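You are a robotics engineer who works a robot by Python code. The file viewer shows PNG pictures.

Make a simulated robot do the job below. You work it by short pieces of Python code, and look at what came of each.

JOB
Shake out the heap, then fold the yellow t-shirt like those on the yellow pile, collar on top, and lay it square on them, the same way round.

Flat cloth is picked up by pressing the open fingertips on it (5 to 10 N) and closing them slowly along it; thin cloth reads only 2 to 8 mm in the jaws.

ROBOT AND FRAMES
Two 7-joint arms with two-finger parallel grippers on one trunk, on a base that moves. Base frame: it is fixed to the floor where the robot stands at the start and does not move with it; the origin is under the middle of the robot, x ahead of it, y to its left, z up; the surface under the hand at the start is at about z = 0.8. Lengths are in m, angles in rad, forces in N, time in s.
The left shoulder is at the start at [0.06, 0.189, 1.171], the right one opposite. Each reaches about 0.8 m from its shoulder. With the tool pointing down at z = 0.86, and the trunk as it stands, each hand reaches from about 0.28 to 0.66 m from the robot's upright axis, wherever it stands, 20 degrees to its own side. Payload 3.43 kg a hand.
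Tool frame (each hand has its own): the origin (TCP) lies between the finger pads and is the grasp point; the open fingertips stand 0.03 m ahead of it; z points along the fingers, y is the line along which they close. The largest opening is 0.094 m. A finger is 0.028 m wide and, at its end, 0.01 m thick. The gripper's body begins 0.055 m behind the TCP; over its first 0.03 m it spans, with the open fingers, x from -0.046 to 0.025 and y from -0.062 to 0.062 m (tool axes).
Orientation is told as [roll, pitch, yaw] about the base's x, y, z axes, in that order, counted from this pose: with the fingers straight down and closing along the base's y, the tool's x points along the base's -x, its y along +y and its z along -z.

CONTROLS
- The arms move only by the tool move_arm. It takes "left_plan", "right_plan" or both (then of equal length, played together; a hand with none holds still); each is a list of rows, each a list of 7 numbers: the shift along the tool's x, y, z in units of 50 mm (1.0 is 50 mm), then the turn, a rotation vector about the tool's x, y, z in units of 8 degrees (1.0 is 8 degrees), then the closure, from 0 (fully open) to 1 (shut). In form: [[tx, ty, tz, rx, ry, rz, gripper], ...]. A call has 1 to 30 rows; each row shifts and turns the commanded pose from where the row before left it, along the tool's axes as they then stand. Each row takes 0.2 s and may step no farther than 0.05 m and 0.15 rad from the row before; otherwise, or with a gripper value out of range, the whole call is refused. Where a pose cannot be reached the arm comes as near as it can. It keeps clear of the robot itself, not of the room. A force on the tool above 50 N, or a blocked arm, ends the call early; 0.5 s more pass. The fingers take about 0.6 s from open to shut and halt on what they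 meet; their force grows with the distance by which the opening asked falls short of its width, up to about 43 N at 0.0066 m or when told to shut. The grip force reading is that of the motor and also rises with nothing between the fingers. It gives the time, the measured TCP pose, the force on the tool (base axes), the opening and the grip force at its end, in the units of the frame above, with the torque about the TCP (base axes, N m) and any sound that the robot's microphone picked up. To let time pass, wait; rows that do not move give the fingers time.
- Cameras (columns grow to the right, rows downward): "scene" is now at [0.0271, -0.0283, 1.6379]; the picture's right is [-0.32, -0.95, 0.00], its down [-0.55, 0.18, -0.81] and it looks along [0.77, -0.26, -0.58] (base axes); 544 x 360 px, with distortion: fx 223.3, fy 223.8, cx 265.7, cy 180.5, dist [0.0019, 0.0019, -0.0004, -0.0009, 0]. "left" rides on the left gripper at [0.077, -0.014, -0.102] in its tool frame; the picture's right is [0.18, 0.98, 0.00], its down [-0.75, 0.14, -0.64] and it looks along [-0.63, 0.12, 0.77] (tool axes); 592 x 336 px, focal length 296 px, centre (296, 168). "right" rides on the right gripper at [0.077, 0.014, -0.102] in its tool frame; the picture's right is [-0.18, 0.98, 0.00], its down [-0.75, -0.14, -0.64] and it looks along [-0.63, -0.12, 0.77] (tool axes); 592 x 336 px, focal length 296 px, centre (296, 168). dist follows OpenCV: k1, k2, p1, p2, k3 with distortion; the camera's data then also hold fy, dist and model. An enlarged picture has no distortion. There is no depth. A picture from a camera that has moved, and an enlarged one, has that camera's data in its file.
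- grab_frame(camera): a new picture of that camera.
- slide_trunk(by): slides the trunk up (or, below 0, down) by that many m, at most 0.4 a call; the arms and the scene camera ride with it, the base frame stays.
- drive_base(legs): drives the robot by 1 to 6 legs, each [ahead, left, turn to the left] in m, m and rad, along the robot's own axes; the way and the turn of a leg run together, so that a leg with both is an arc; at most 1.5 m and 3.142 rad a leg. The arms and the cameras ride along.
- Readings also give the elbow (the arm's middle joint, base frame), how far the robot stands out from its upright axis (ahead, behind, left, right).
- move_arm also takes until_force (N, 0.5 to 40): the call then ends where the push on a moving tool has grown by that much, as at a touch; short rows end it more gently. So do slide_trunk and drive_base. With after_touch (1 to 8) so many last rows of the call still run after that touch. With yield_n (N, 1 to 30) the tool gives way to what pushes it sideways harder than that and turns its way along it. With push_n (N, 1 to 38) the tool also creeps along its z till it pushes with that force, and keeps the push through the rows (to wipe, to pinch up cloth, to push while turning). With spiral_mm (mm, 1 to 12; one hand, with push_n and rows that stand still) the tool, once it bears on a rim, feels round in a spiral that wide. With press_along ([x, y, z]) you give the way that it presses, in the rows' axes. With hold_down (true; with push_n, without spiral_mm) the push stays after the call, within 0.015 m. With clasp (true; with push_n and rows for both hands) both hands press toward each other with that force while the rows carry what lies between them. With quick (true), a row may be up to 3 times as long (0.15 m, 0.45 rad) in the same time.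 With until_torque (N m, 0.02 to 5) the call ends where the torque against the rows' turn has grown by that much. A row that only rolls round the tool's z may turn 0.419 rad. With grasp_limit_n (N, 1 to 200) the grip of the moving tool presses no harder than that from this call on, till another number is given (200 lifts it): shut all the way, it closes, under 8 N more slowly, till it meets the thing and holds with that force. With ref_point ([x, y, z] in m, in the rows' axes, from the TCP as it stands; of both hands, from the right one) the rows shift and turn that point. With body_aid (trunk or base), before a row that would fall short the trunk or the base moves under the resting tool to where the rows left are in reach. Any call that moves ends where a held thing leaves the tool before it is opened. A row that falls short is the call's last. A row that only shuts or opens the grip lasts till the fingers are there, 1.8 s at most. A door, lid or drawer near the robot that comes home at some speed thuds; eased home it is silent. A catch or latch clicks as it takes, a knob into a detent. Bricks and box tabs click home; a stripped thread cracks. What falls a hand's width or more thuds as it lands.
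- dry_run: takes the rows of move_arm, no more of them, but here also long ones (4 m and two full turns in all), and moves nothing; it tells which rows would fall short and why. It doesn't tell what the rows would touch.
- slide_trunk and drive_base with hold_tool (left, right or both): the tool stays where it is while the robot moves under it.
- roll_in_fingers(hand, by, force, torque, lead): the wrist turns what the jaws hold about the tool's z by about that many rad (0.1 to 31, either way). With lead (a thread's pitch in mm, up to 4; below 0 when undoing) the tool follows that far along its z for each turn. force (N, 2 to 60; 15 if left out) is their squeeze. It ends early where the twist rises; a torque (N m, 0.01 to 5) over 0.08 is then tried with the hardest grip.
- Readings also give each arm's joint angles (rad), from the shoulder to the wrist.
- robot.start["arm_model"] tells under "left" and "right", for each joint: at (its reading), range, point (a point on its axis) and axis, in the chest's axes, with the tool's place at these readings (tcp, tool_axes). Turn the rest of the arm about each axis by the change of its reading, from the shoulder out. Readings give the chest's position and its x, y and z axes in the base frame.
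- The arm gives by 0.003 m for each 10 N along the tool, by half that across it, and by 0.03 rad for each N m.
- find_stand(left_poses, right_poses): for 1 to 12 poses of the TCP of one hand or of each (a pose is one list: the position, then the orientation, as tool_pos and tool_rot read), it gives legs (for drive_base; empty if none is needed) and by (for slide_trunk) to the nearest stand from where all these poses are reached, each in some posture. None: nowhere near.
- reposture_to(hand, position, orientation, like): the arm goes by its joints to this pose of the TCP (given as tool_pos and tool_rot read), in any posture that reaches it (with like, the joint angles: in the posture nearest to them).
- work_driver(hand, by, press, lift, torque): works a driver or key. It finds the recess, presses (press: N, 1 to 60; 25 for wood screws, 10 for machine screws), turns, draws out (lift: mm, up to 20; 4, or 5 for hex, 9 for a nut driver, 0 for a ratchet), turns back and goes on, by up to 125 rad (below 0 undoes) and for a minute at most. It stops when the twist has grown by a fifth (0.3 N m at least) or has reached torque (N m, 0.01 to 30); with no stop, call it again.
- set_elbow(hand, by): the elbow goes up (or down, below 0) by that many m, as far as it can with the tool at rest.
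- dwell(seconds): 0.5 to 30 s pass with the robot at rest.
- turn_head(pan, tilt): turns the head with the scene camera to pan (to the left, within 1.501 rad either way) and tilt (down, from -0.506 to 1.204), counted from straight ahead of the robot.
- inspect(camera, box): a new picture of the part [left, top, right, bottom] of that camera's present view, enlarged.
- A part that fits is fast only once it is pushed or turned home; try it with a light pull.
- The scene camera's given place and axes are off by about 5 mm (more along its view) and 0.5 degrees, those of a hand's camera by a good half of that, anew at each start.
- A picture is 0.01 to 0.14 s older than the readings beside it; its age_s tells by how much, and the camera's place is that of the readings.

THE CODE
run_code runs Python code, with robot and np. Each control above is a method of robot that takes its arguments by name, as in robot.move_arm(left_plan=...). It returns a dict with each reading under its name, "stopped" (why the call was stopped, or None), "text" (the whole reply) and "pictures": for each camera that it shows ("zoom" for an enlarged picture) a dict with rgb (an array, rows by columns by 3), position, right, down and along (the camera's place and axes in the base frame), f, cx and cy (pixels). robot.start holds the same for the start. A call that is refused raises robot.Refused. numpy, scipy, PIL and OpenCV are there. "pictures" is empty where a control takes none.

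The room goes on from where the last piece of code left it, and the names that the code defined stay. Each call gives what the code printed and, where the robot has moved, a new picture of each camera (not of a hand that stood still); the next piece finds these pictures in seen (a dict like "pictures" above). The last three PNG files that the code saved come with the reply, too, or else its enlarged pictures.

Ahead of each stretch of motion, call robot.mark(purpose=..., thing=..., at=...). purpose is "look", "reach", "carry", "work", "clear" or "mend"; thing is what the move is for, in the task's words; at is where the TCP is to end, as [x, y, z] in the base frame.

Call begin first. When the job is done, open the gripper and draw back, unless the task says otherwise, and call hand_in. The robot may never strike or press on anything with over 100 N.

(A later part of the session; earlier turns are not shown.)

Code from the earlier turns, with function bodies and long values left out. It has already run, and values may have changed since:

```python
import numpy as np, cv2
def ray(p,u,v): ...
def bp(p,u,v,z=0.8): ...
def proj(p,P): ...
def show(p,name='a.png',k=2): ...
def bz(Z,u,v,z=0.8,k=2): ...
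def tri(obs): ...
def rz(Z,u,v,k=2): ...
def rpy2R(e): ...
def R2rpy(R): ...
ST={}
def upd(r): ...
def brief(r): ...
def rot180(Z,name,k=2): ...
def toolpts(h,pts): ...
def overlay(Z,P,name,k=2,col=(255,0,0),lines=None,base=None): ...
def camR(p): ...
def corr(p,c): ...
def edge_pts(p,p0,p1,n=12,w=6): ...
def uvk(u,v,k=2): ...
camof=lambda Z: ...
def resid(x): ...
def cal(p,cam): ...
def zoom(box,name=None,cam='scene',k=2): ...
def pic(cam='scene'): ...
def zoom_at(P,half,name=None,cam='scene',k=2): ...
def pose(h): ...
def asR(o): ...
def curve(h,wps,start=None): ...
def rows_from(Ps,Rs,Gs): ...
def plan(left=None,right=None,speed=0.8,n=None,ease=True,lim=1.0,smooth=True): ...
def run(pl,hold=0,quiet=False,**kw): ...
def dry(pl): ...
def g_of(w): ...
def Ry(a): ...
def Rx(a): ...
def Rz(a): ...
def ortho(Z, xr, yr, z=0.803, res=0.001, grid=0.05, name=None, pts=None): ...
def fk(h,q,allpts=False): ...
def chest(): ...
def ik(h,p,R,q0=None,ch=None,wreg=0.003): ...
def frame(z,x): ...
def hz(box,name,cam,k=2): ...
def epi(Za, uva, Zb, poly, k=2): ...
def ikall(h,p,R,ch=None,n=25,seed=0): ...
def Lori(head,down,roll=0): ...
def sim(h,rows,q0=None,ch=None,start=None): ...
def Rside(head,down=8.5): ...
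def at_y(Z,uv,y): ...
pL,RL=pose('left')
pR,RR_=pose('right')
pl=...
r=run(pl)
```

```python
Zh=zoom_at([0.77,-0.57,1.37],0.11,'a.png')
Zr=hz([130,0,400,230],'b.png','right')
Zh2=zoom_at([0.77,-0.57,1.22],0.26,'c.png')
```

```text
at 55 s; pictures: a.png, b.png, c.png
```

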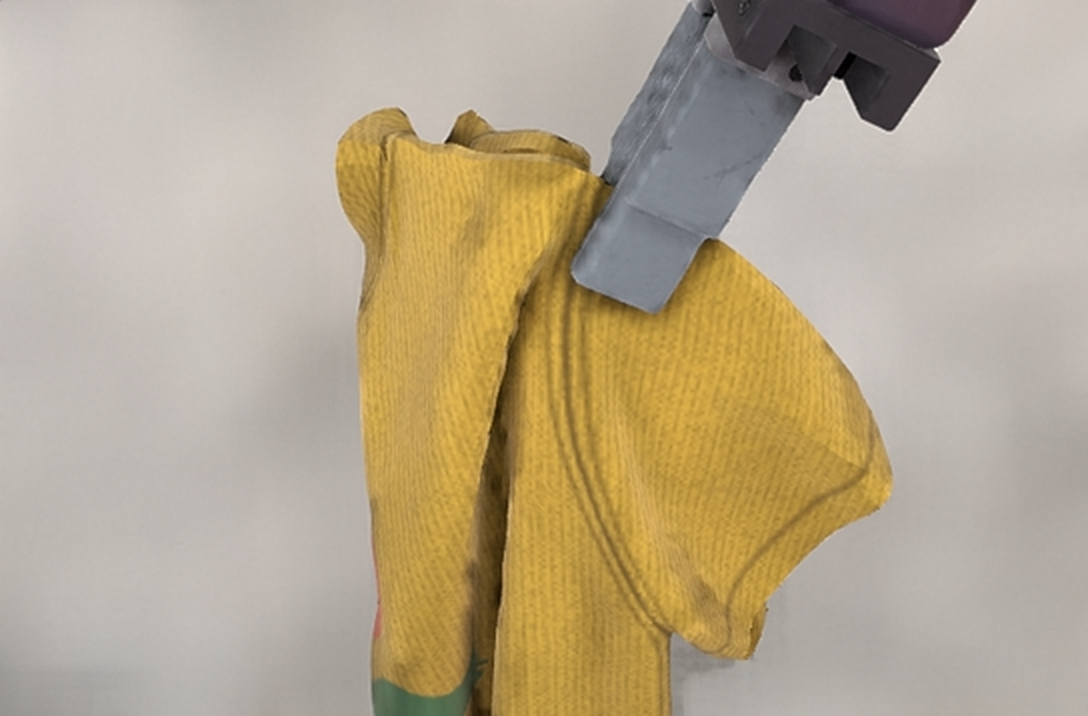

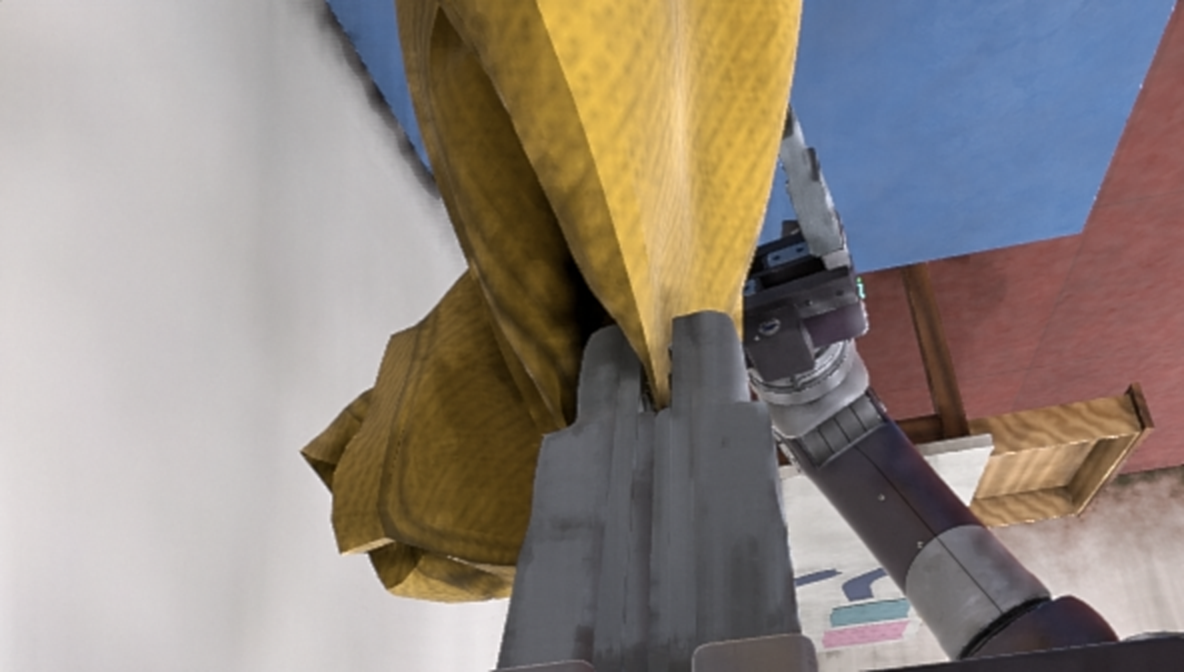

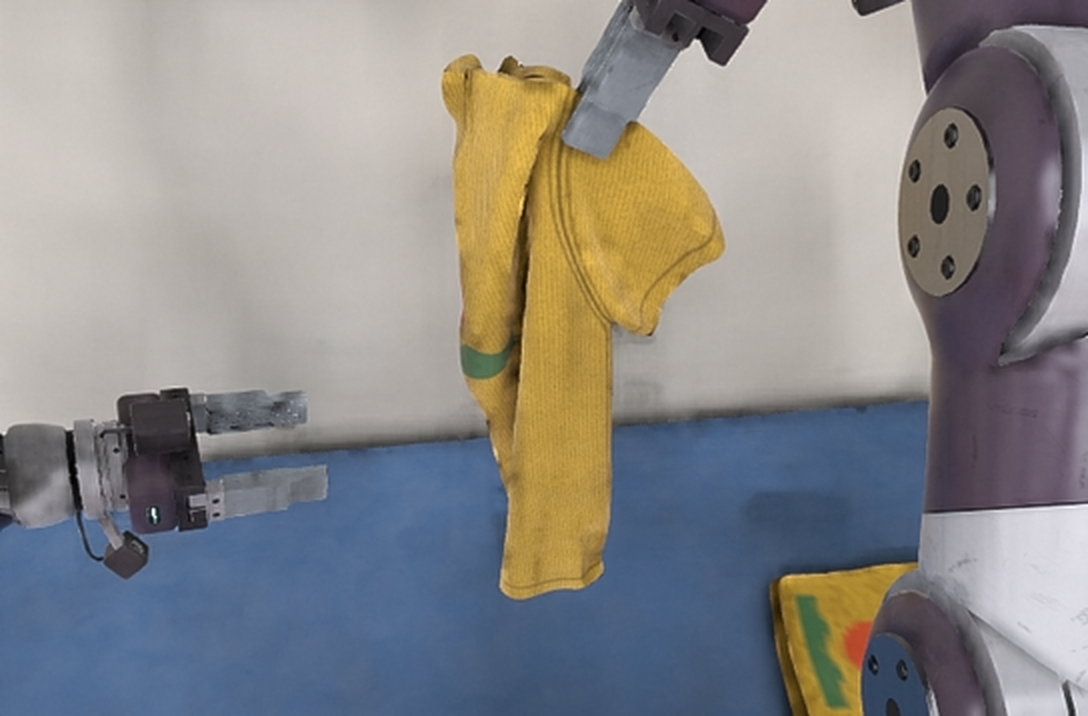

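```python
def bright(Z,name,g=0.6,k=2):
    im=(255*(Z['rgb']/255.)**g).astype(np.uint8);show(im,name,k)
Zr=hz([210,80,330,170],None,'right');bright(Zr,'a.png')
Zr2=hz([160,120,280,215],None,'right');bright(Zr2,'b.png')
Zh=zoom_at([0.78,-0.575,1.425],0.04,'c.png')
```

```text
at 55 s; pictures: a.png, b.png, c.png
```

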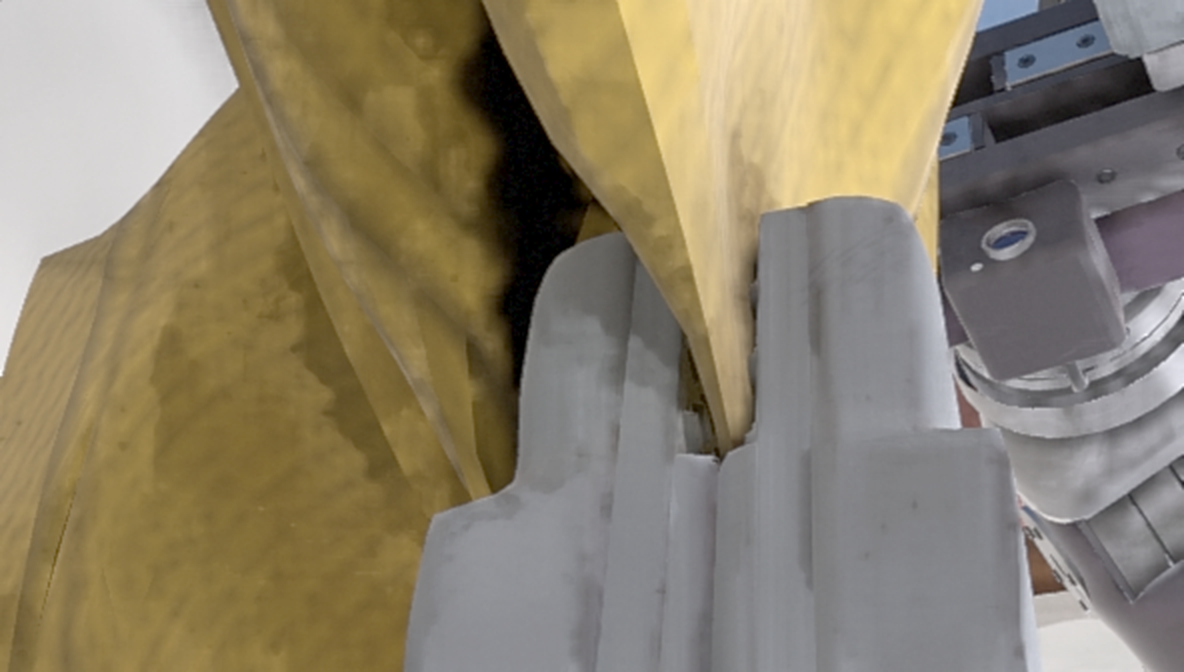

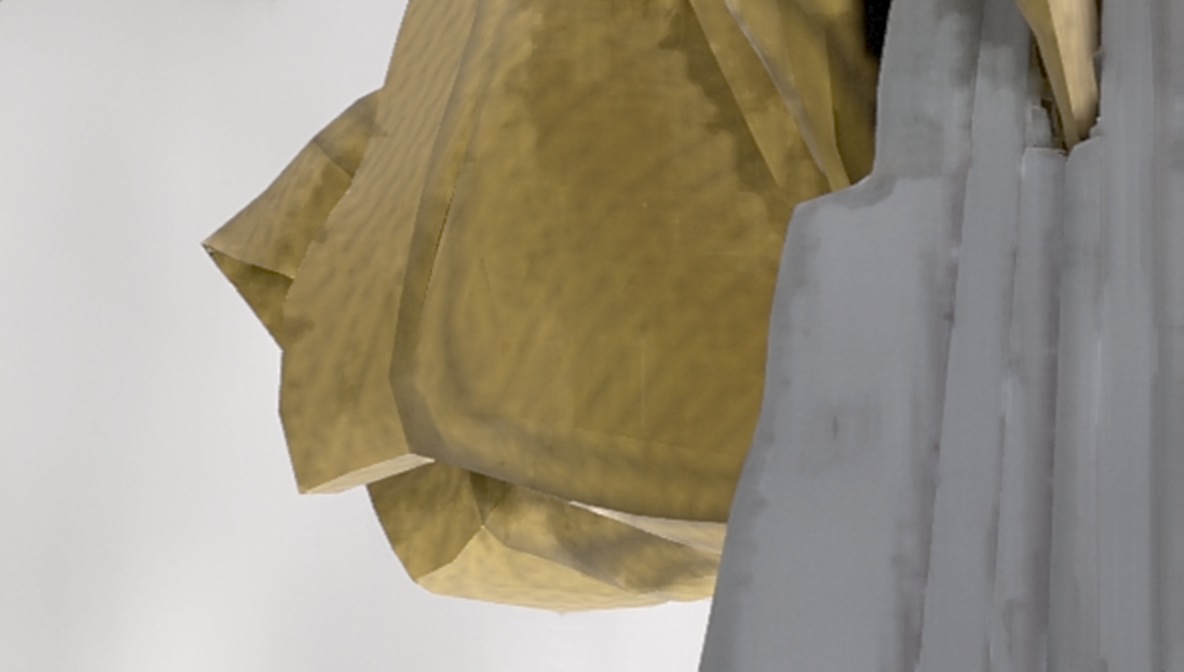

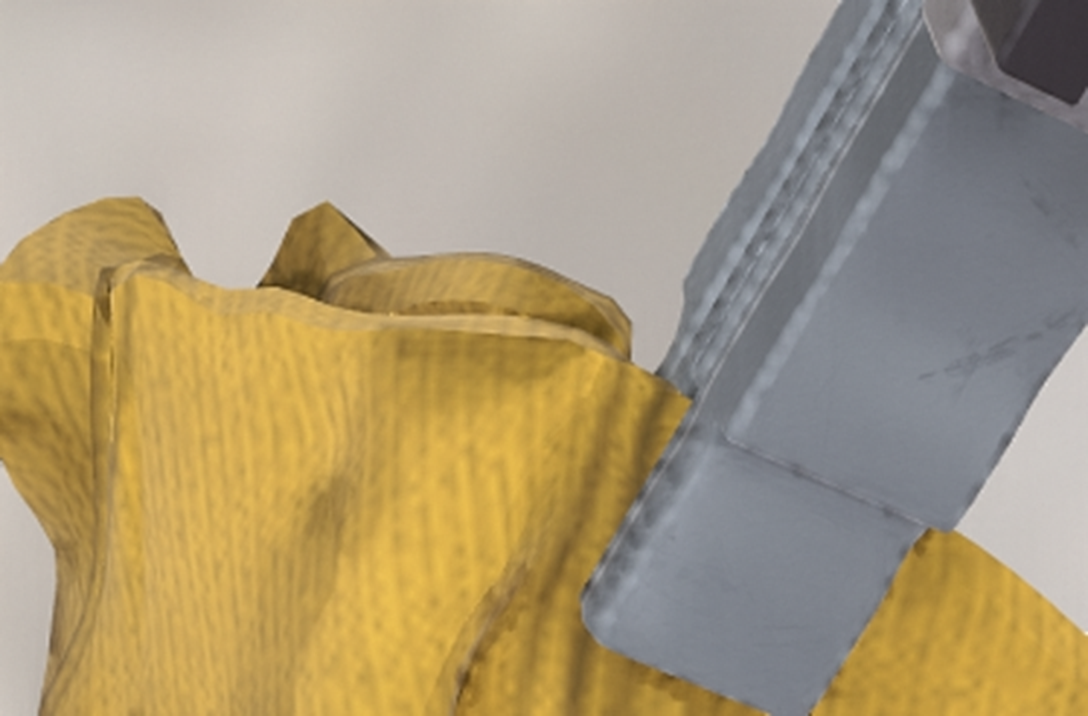

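```python
def wrows(h,steps,g=1.0):
    p,R=pose(h);return [list(map(float,R.T@np.array(s_,float)/0.05))+[0,0,0,g] for s_ in steps]
A=0.12
steps=[[0,0,-A],[0,0,A],[0,0,0],[0,0,-A],[0,0,A],[0,0,0],[0,0,-A],[0,0,A],[0,0,0]]
robot.mark(purpose='work',thing='shake out the yellow t-shirt',at=ST['right_tool_pos'])
r=run(dict(right_plan=wrows('right',steps)),quick=True)
```

```text
left pos [0.7443, -0.3699, 1.1703] rot [0.0, -1.358, -1.361] F [0.0, 1.4, 0.2] w 0.0657 gf 0.0
right pos [0.7593, -0.5995, 1.4308] rot [0.003, -0.487, 1.565] F [0.2, 0.4, -0.7] w 0.0032 gf 42.9
t 57.6 stopped None base [0.271, -0.4909, -0.003] chest [0.2721, -0.4918, 1.2703]
  >> ["right joints allow a turn about the tool's z of: [1.396, -4.538]"]
at 58 s; pictures: scene
```

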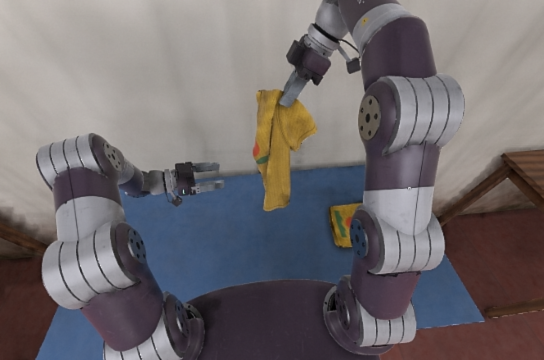

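```python
Zh=zoom_at([0.77,-0.57,1.35],0.13,'a.png')
Zr=hz([130,0,400,230],None,'right');bright(Zr,'b.png',0.7)
Zl=hz([130,0,430,230],None,'left');bright(Zl,'c.png',0.7)
```

```text
at 60 s; pictures: a.png, b.png, c.png
```

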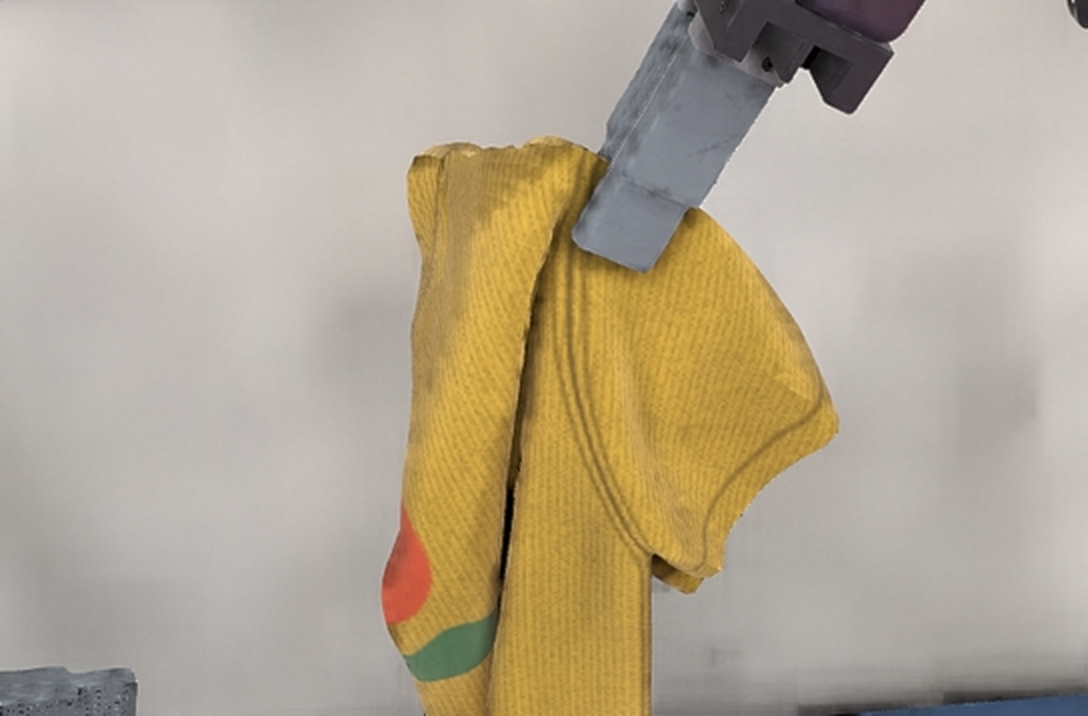

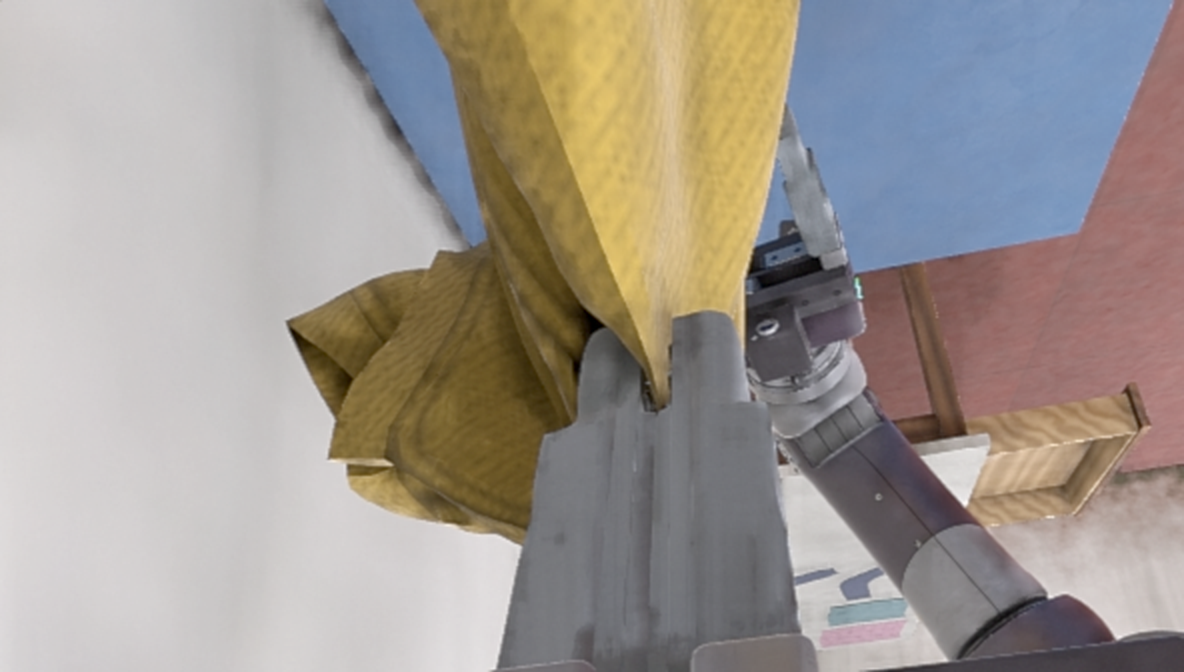

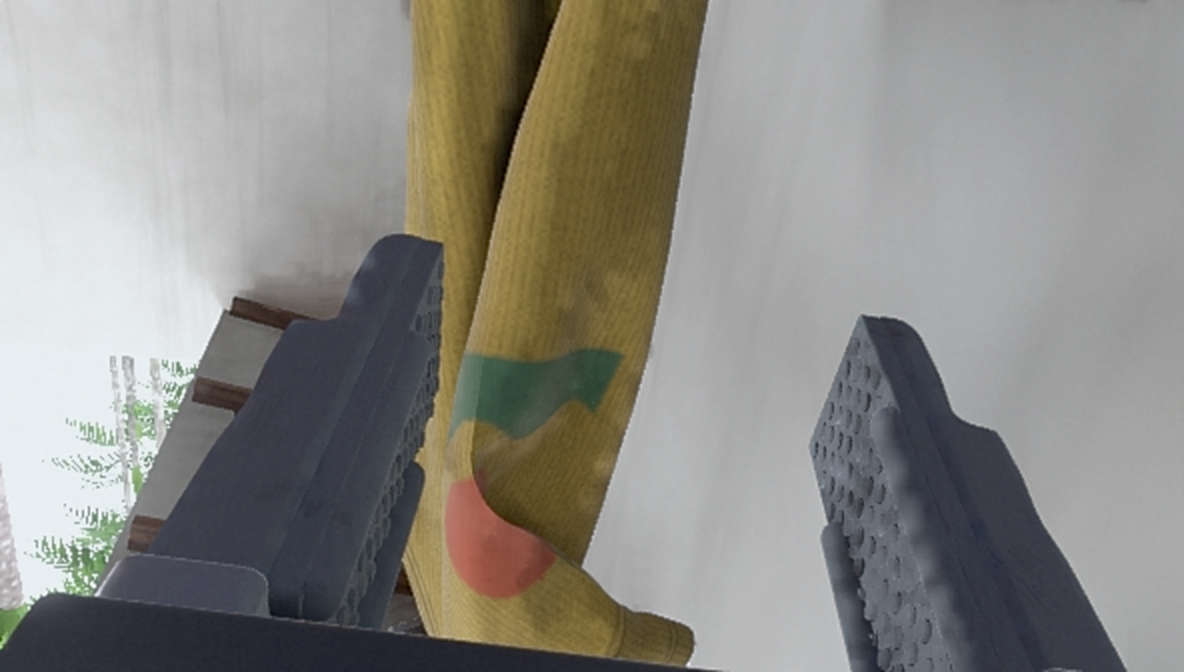

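```python
Zh=zoom_at([0.79,-0.565,1.41],0.045,'a.png')
Zr=hz([170,75,290,200],None,'right');bright(Zr,'b.png',0.7)
Zl=hz([230,150,400,240],None,'left');bright(Zl,'c.png',0.7)
```

```text
at 60 s; pictures: a.png, b.png, c.png
```

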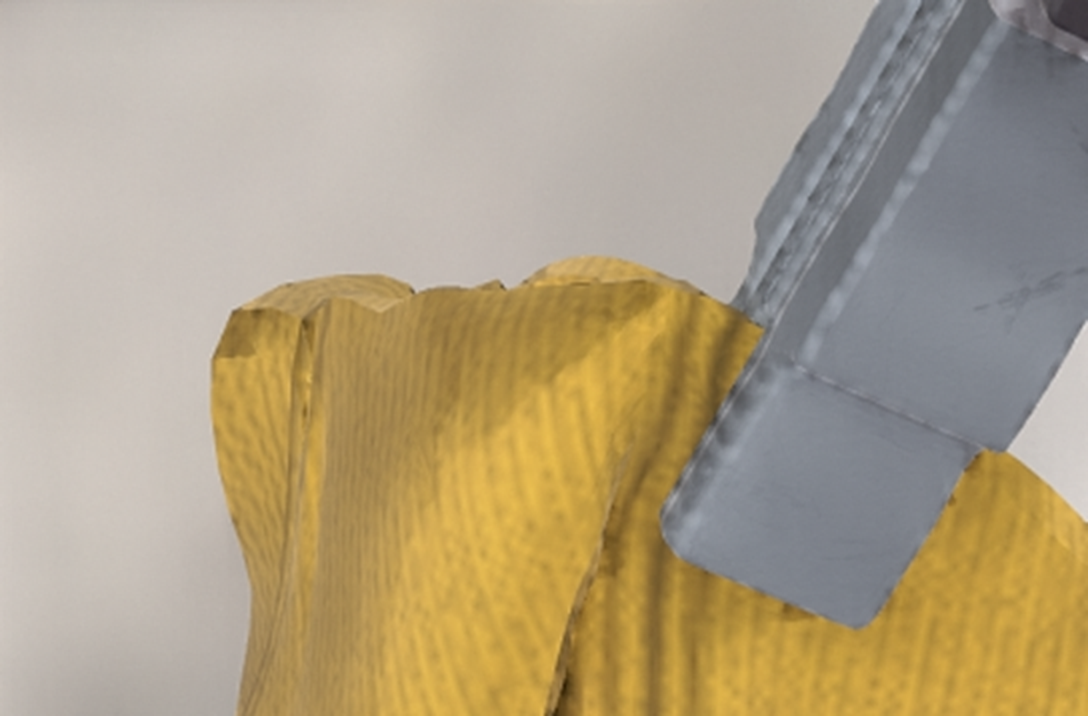

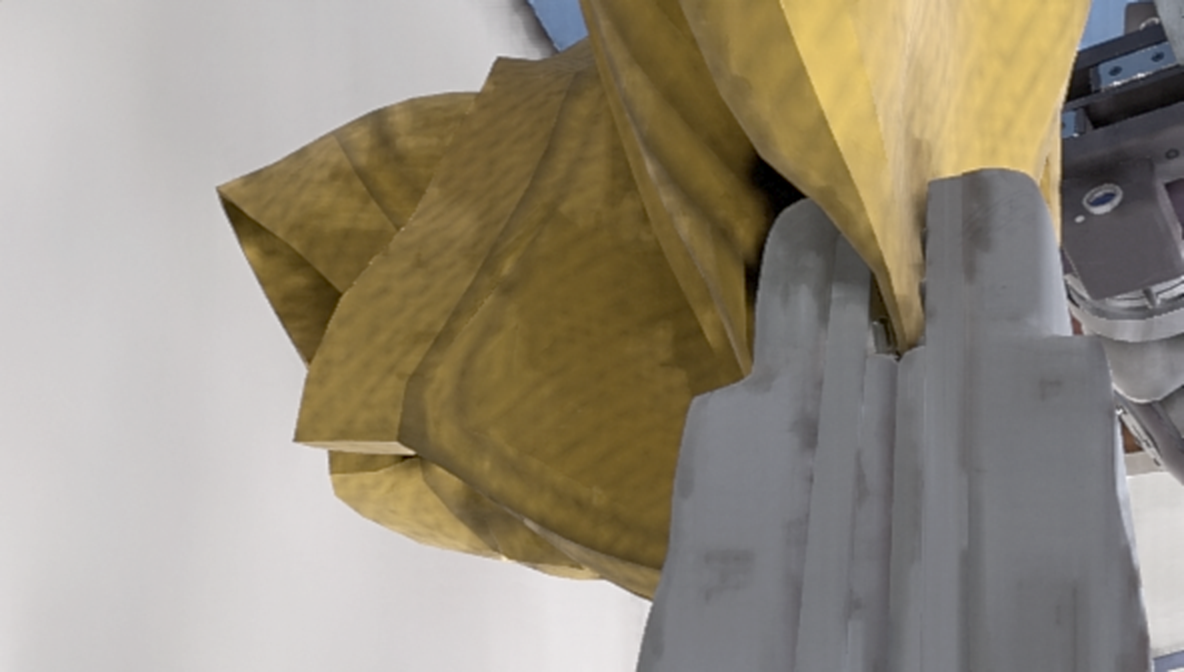

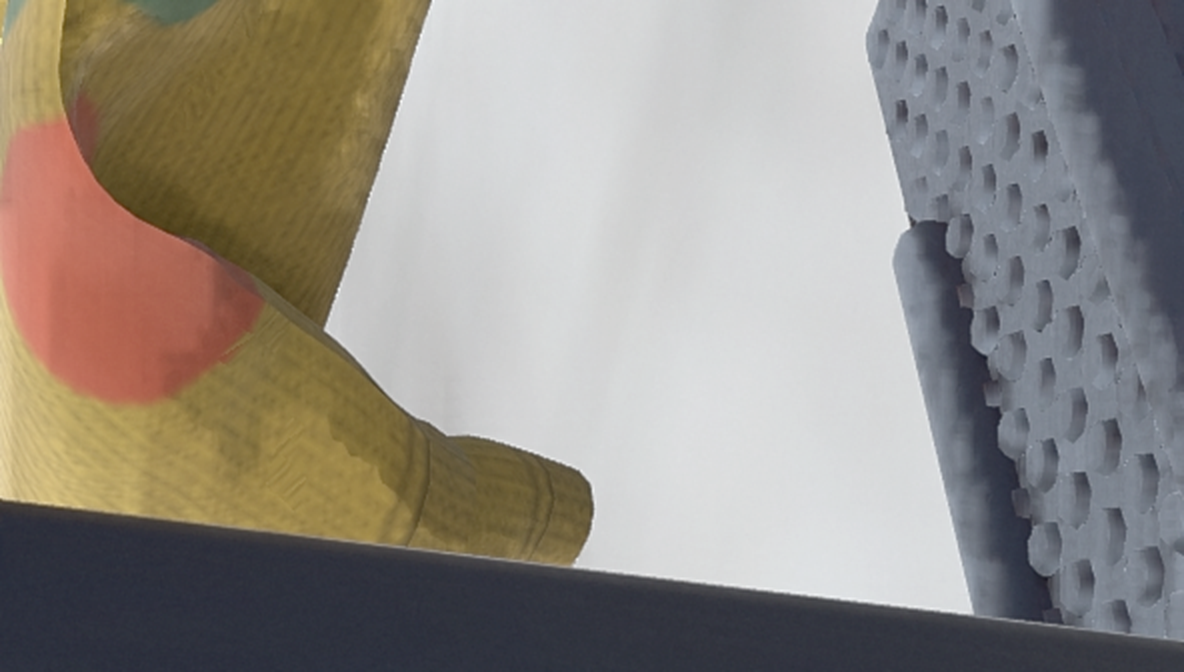

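```python
top=[(213,360),(235,310),(300,283),(380,274),(415,293),(500,281),(530,280),(590,256),(660,272),(735,305)]
topA=[(213,360),(235,310),(325,300),(385,310),(430,290),(520,288),(660,280),(760,325)]
def epiline(Za,uva,Zb,ts=np.linspace(0.1,0.25,7),k=2):
    o,d=rz(Za,*uva)
    for t in ts: P=o+t*d;print('   ',P,((proj(Zb,P)[0]+.5)*k-.5).round())
for n,uv in dict(HPSB=(295,440),seamB=(400,442),HPSA=(335,495),backcollar=(218,188),Ashoulder=(560,575)).items():
    print(n);epiline(Zr,uv,Zh,np.linspace(0.15,0.23,5))
print(tri([rz(Zl,592,510),rz(Zr,218,188)]),tri([rz(Zl,430,450),rz(Zh,245,560)]),tri([rz(Zl,592,510),rz(Zh,245,480)]))
```

```text
HPSB
    [ 0.8127 -0.6038  1.42  ] [817. 171.]
    [ 0.8223 -0.5884  1.4116] [683. 202.]
    [ 0.8319 -0.5729  1.4033] [554. 233.]
    [ 0.8414 -0.5575  1.3949] [430. 262.]
    [ 0.851  -0.542   1.3866] [311. 290.]
seamB
    [ 0.8051 -0.5997  1.4195] [794. 208.]
    [ 0.8137 -0.5837  1.4111] [656. 244.]
    [ 0.8223 -0.5677  1.4027] [523. 278.]
    [ 0.8308 -0.5517  1.3943] [396. 312.]
    [ 0.8394 -0.5357  1.3859] [273. 344.]
HPSA
    [ 0.8106 -0.6004  1.4241] [795. 150.]
    [ 0.8199 -0.5845  1.4163] [657. 180.]
    [ 0.8292 -0.5686  1.4085] [524. 208.]
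    [ 0.8385 -0.5527  1.4008] [396. 235.]
    [ 0.8478 -0.5368  1.393 ] [273. 262.]
backcollar
    [ 0.8138 -0.6164  1.4019] [902. 292.]
    [ 0.8235 -0.6026  1.3911] [781. 335.]
    [ 0.8333 -0.5888  1.3804] [666. 377.]
    [ 0.843  -0.575   1.3696] [555. 416.]
    [ 0.8527 -0.5613  1.3589] [450. 454.]
Ashoulder
    [ 0.7942 -0.5896  1.4302] [732. 178.]
    [ 0.8013 -0.5723  1.4233] [583. 212.]
    [ 0.8084 -0.5549  1.4163] [438. 245.]
    [ 0.8155 -0.5376  1.4093] [298. 276.]
    [ 0.8226 -0.5202  1.4024] [162. 307.]
(array([ 0.8546, -0.557 ,  1.3586]), [0.0025, 0.0025]) (array([ 0.823 , -0.5395,  1.3503]), [0.0149, 0.0149]) (array([ 0.8503, -0.5366,  1.353 ]), [0.0068, 0.0068])
at 60 s; pictures: none, as the robot has not moved
```

```python
pR,RR_=pose('right');pL,RL=pose('left')
def Rroll(head,down,roll): return Rside(head,down)@Rz(np.radians(roll))
wr=[([0.755,-0.602,1.425],Rroll(90,65,-60)),([0.745,-0.605,1.415],Rroll(90,68,-120)),([0.74,-0.605,1.41],Rroll(90,71,-178))]
wl=[([0.742,-0.372,1.21],Rside(-80,12)),([0.738,-0.376,1.26],Rside(-82,12)),([0.735,-0.38,1.31],Rside(-84,12))]
pl=plan(left=wl,right=wr,speed=0.95)
print(sim('right',pl['right_plan'])[-1],sim('left',pl['left_plan'])[-1]);d=dry(pl)
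```

```text
[-0.0271  0.2846  0.1364  1.0902 -2.8096 -1.6181 -1.4949  0.      0.    ] [ 0.3152  0.3368  0.3828  1.6228 -1.8636 -1.5695  0.7762  0.      0.    ]
23 rows: every row is in reach
at 60 s; pictures: scene
```

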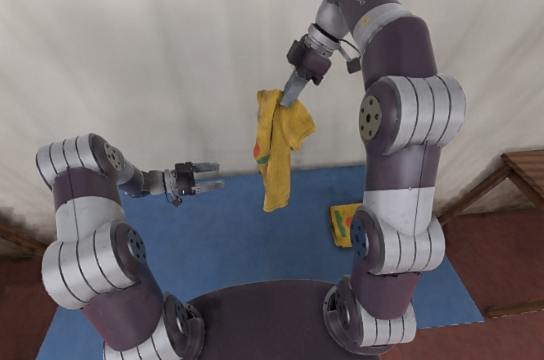

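```python
robot.mark(purpose='mend',thing='turn the t-shirt so the left hand can take the caught shoulder',at=[0.74,-0.605,1.41])
r=run(pl)
```

```text
left pos [0.7336, -0.3793, 1.3101] rot [-0.004, -1.363, -1.464] F [-0.2, 1.5, 0.3] w 0.0657 gf 0.0
right pos [0.7391, -0.6054, 1.4102] rot [-0.014, 0.333, -1.612] F [0.4, 0.3, -0.4] w 0.0031 gf 43.2
t 65.5 stopped None base [0.2711, -0.4909, -0.003] chest [0.2716, -0.4918, 1.2704]
  >> ["left joints allow a turn about the tool's z of: [3.84, -2.269]", "right joints allow a turn about the tool's z of: [4.363, -1.396]"]
at 66 s; pictures: scene, right, left
```

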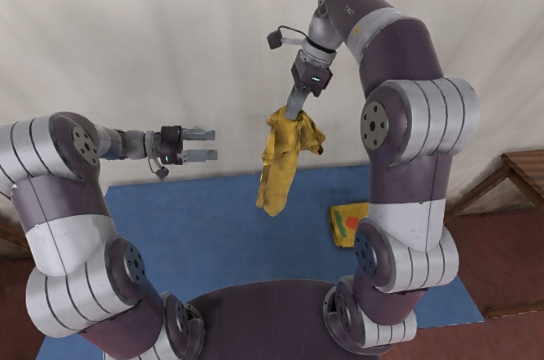

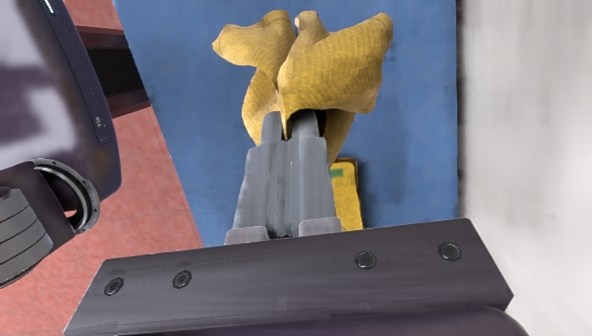

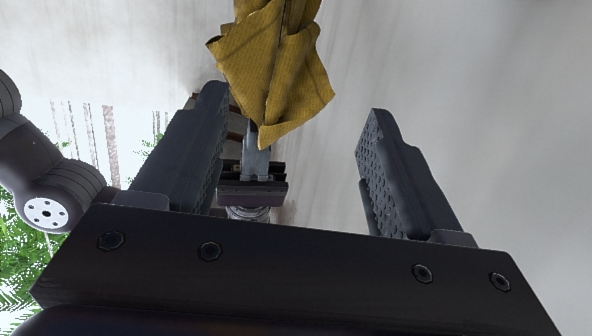

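```python
Zh=zoom_at([0.73,-0.60,1.36],0.10,'a.png')
Zr=hz([180,0,420,170],'b.png','right')
Zl=hz([170,0,380,180],None,'left');bright(Zl,'c.png',0.75)
```

```text
at 67 s; pictures: a.png, b.png, c.png
```

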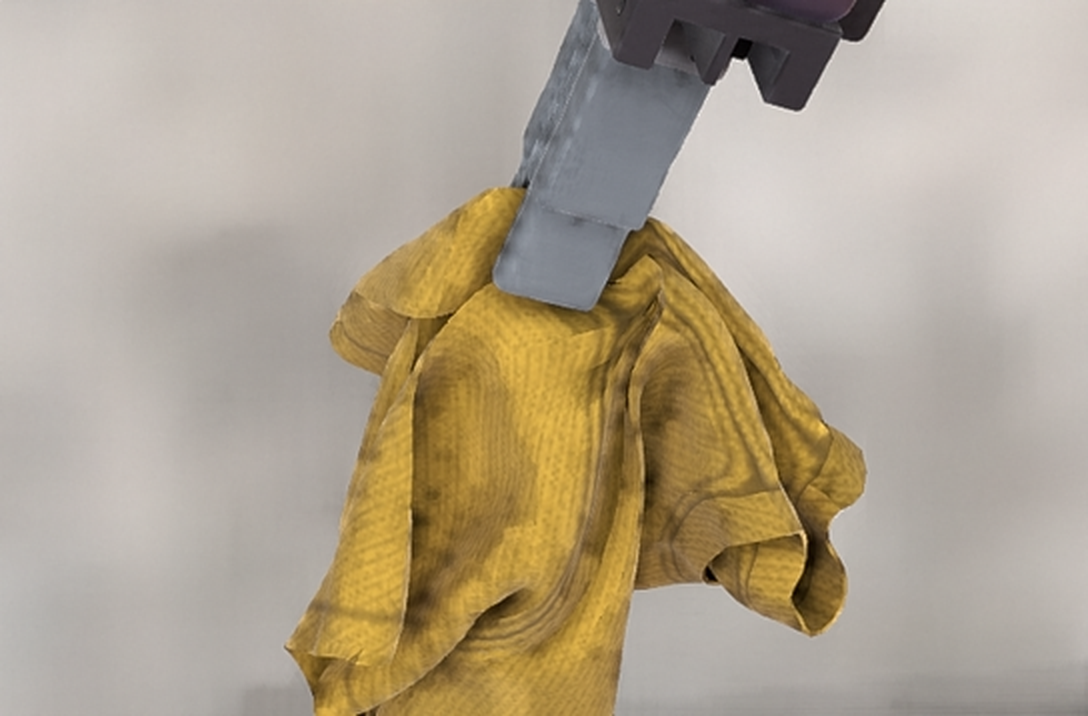

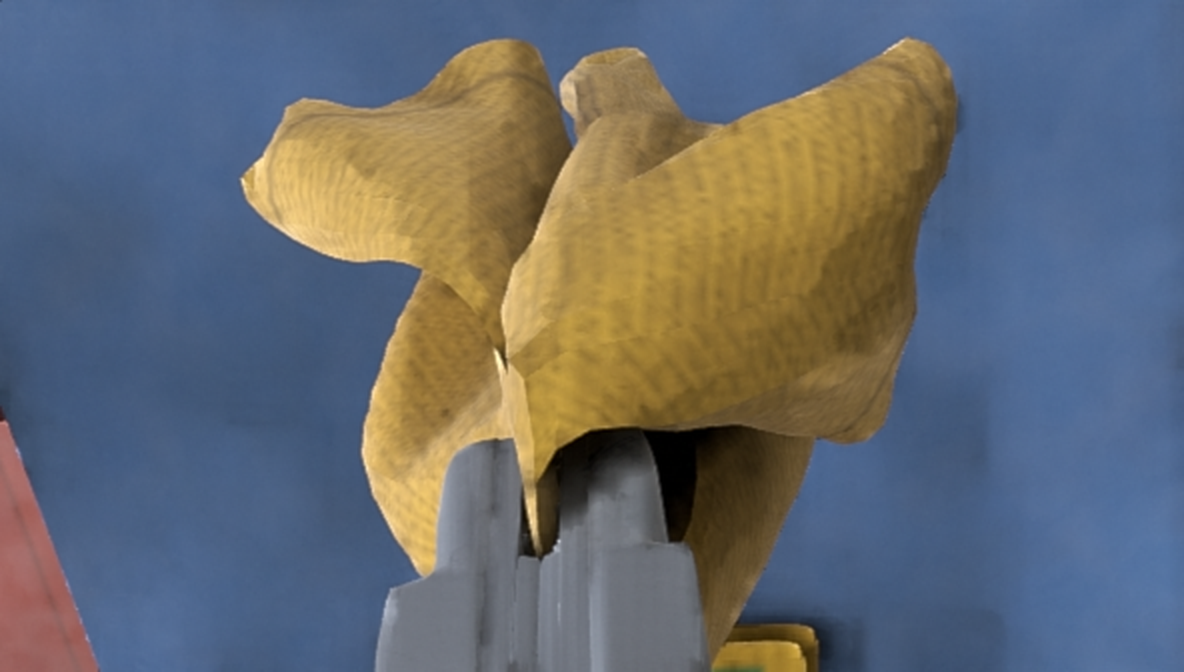

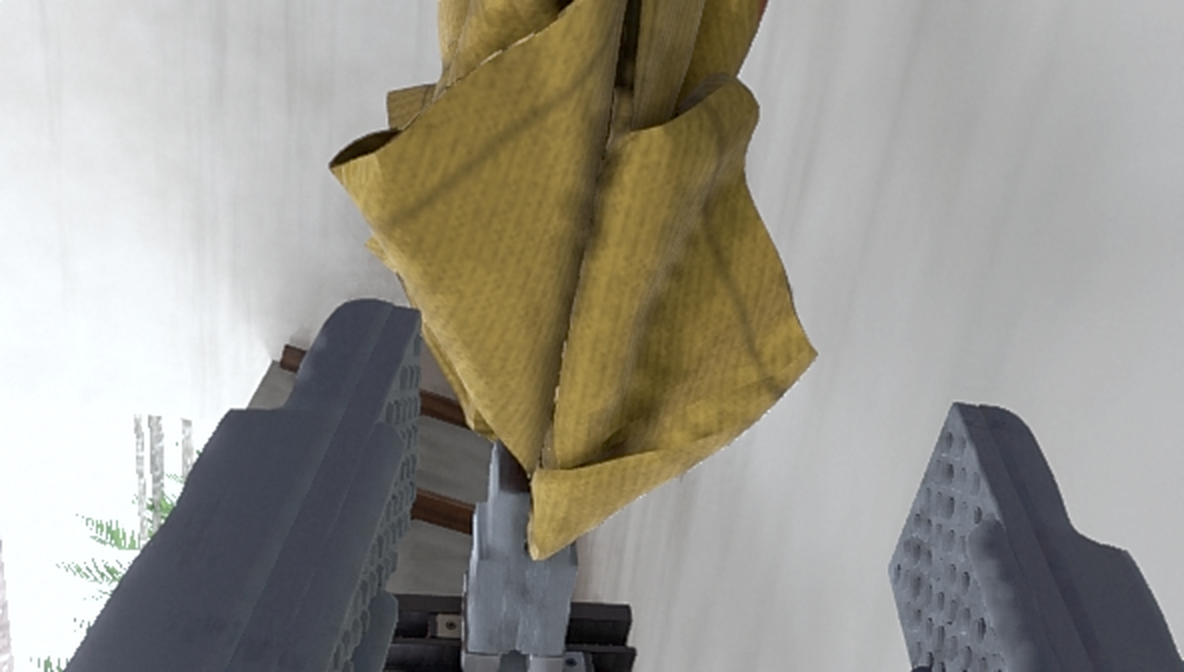

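```python
ridgeH=[(490,290),(445,325),(415,370),(411,450),(408,560),(400,640),(360,662)]
ridgeH2=[(415,325),(385,380),(350,490),(325,580),(287,647)]
for uv in [(520,460),(470,395),(420,320),(375,235),(333,165)]:
    print('L',uv,epi(Zl,uv,Zh,ridgeH),epi(Zl,uv,Zr,[(500,350),(470,300),(420,265),(340,258),(280,230),(243,183)]))
print('corner',tri([rz(Zl,333,165),rz(Zr,243,183),rz(Zh,360,662)]),tri([rz(Zl,333,165),rz(Zr,243,183),rz(Zh,390,662)]))
print('corner2',tri([rz(Zl,395,132),rz(Zr,300,100),rz(Zh,320,712)]))
for uv in [(535,440),(560,320),(590,180),(612,20)]:
    print('L2',uv,epi(Zl,uv,Zh,ridgeH2))
Zh2=zoom_at([0.71,-0.58,1.30],0.12,'a.png')
```

```text
L (520, 460) (array([ 0.7274, -0.5679,  1.371 ]), [0.0, 0.0], array([435., 340.])) (array([ 0.7278, -0.5763,  1.3741]), [0.0002, 0.0002], array([500., 350.]))
L (470, 395) (array([ 0.7114, -0.5597,  1.3513]), [0.0, 0.0], array([411.6154, 437.6923])) (array([ 0.7115, -0.5626,  1.3522]), [0.0001, 0.0001], array([393.3333, 262.6667]))
L (420, 320) (array([ 0.6968, -0.5572,  1.3326]), [0.0001, 0.0001], array([408.9231, 526.1538])) (array([ 0.6968, -0.5585,  1.333 ]), [0.0, 0.0], array([326.1538, 251.5385]))
L (375, 235) (array([ 0.6848, -0.5543,  1.3131]), [0.0001, 0.0001], array([403.2821, 607.1795])) (array([ 0.6848, -0.5534,  1.3129]), [0.0, 0.0], array([286.1538, 232.8718]))
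L (333, 165) (array([ 0.677 , -0.5412,  1.2982]), [0.0018, 0.0018], array([360., 662.])) (array([ 0.6754, -0.5444,  1.2974]), [0.0, 0.0], array([250.5897, 192.641 ]))
corner (array([ 0.6761, -0.542 ,  1.2987]), [0.0018, 0.0013, 0.0022]) (array([ 0.6756, -0.5462,  1.2992]), [0.0017, 0.0036, 0.0036])
corner2 (array([ 0.685 , -0.5292,  1.2821]), [0.0063, 0.0003, 0.0064])
L2 (535, 440) (array([ 0.73  , -0.5564,  1.3604]), [0.0001, 0.0001], array([391.1538, 368.7179]))
L2 (560, 320) (array([ 0.7314, -0.5468,  1.3248]), [0.0, 0.0], array([357.1795, 467.4359]))
L2 (590, 180) (array([ 0.733 , -0.5391,  1.2899]), [0.0001, 0.0001], array([332.0513, 554.6154]))
L2 (612, 20) (array([ 0.7316, -0.5259,  1.2571]), [0.0, 0.0], array([292.8462, 636.6923]))
at 67 s; pictures: a.png
```

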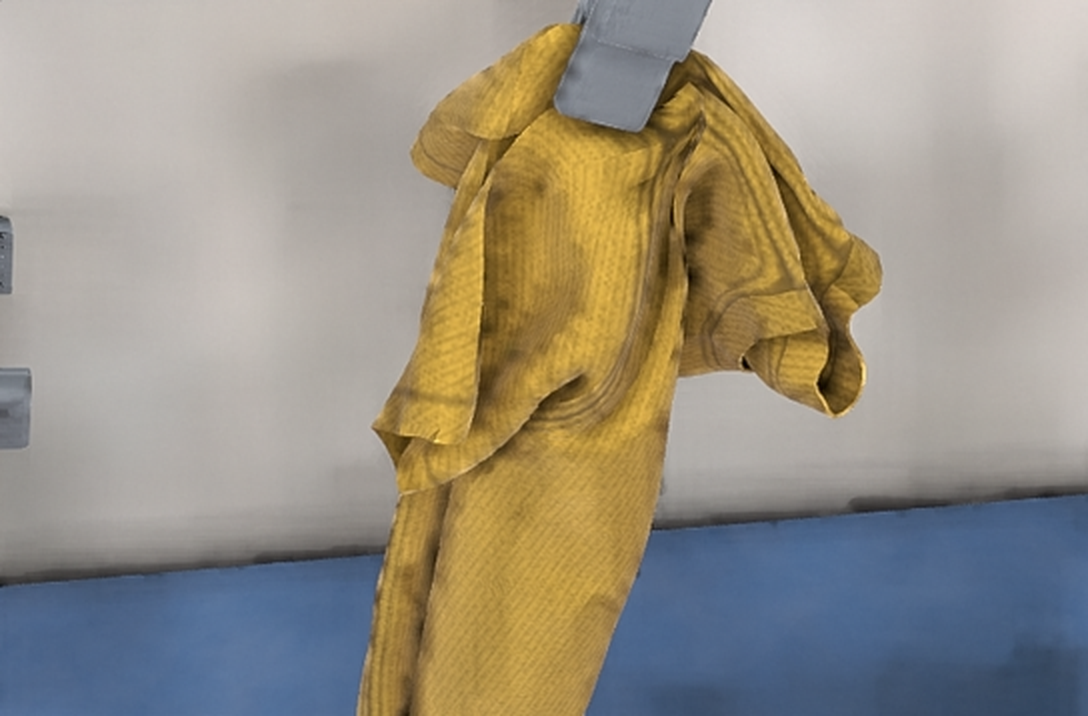

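```python
Rg=Rside(-20,20);rid=np.array([0.700,-0.552,1.338]);gL=rid-0.010*Rg[:,2];pre=rid-0.05*Rg[:,2]
pl=plan(left=[([0.665,-0.46,1.345],Rside(-50,16),g_of(0.05)),(pre,Rg,g_of(0.042))],speed=0.8)
print(gL,sim('left',pl['left_plan'])[-1]);d=dry(pl)
d=dry(plan(left=[([0.665,-0.46,1.345],Rside(-50,16),g_of(0.05)),(pre,Rg,g_of(0.042)),(gL,)]))
```

```text
[ 0.6912 -0.5488  1.3414] [-0.8562 -0.1216  0.0358  2.4299  0.9499 -0.6005 -0.668   0.      0.0002]
11 rows: every row is in reach
12 rows: every row is in reach
at 67 s; pictures: scene
```

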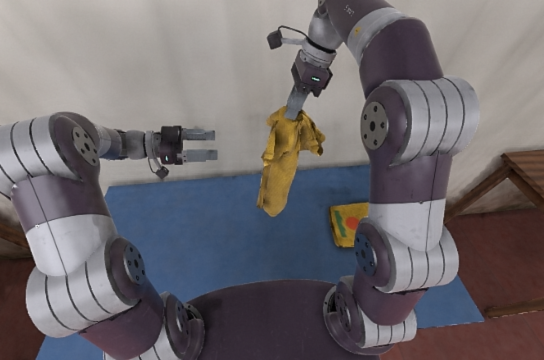

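```python
robot.mark(purpose='mend',thing='take the right sleeve top of the t-shirt with the left hand',at=gL.tolist())
r=run(plan(left=[([0.665,-0.46,1.345],Rside(-50,16),g_of(0.05)),(pre,Rg,g_of(0.042)),(gL,)],speed=0.7))
Zl=hz([160,0,440,220],None,'left');bright(Zl,'a.png',0.75)
Zr=hz([140,0,400,170],'b.png','right')
```

```text
left pos [0.6905, -0.5495, 1.3408] rot [0.014, -1.224, -0.367] F [0.5, 1.7, 1.0] w 0.0438 gf 0.0
right pos [0.7386, -0.6055, 1.4106] rot [-0.009, 0.332, -1.606] F [0.3, 0.2, -0.6] w 0.0031 gf 43.0
t 70.0 stopped None base [0.2711, -0.4909, -0.003] chest [0.2706, -0.4923, 1.2735]
  >> ["left joints allow a turn about the tool's z of: [2.443, -3.665]"]
at 71 s; pictures: scene, left, a.png, b.png
```

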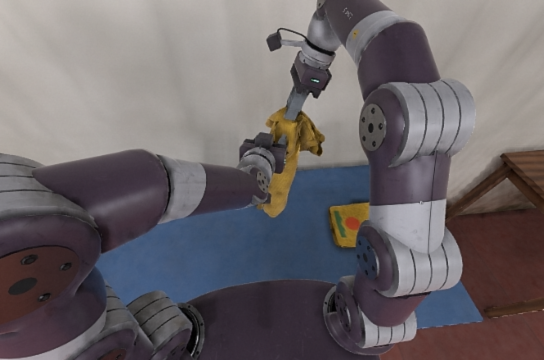

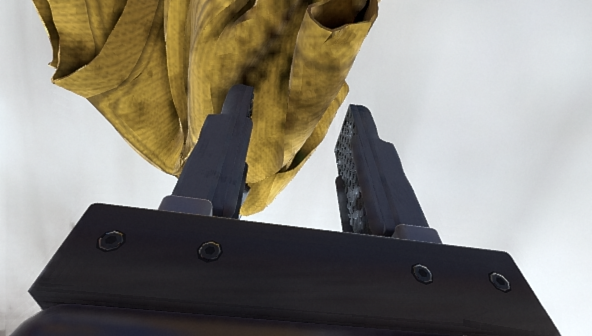

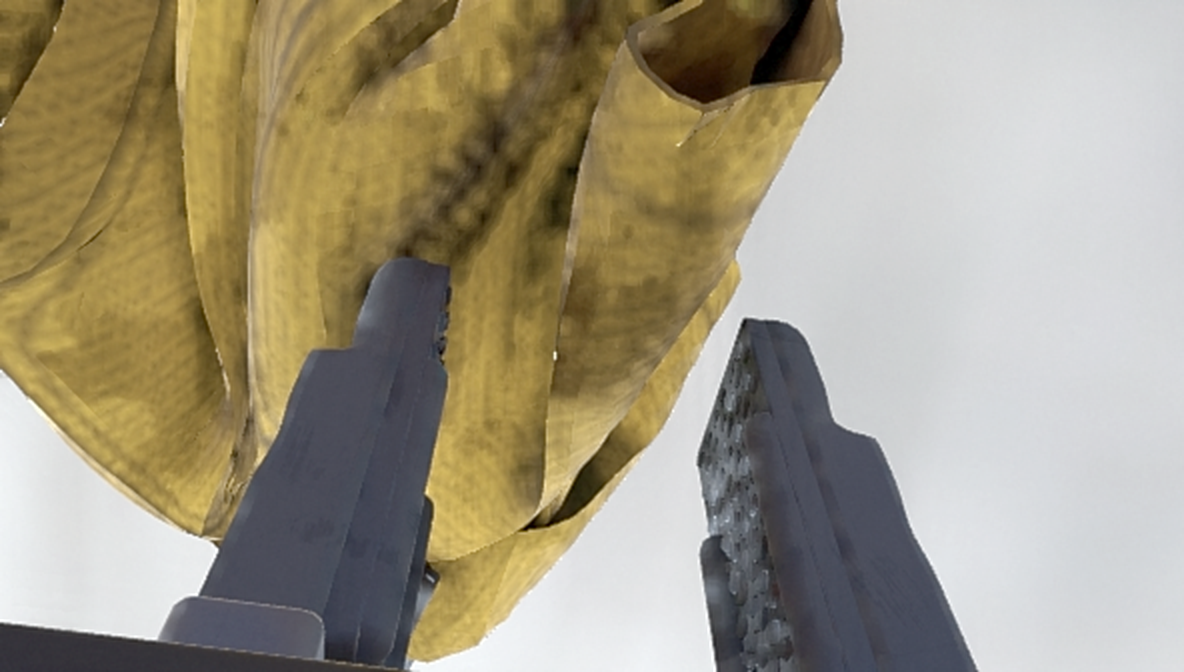

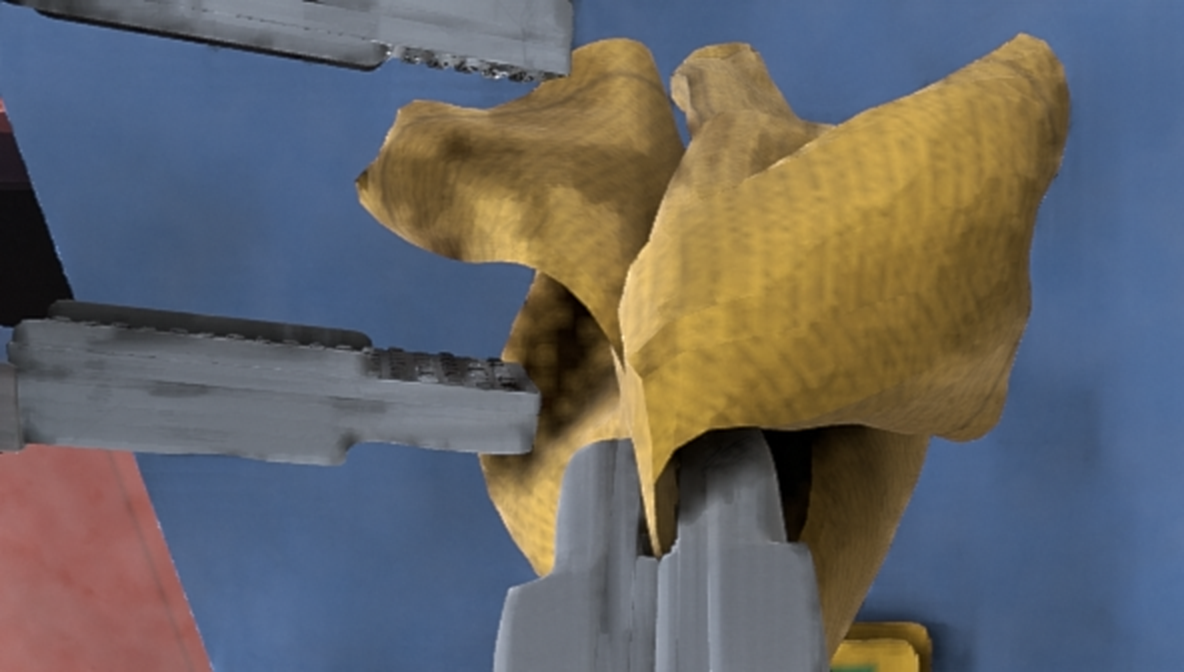

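```python
r=run(dict(left_plan=[[0,0,0.06,0,0,0,1.0],[0,0,0,0,0,0,1.0]]))
Zr=hz([140,0,400,170],'b.png','right')
Zl=hz([160,0,440,220],None,'left');bright(Zl,'a.png',0.75)
```

```text
left pos [0.6941, -0.551, 1.3403] rot [0.012, -1.224, -0.363] F [0.6, 1.5, 1.0] w 0.0025 gf 43.0
right pos [0.7394, -0.6058, 1.4103] rot [-0.01, 0.332, -1.606] F [0.4, 0.3, -0.6] w 0.0031 gf 43.0
t 71.7 stopped None base [0.2711, -0.4909, -0.003] chest [0.2709, -0.4926, 1.2735]
  >> ["left joints allow a turn about the tool's z of: [2.443, -3.665]"]
at 72 s; pictures: scene, left, b.png, a.png
```

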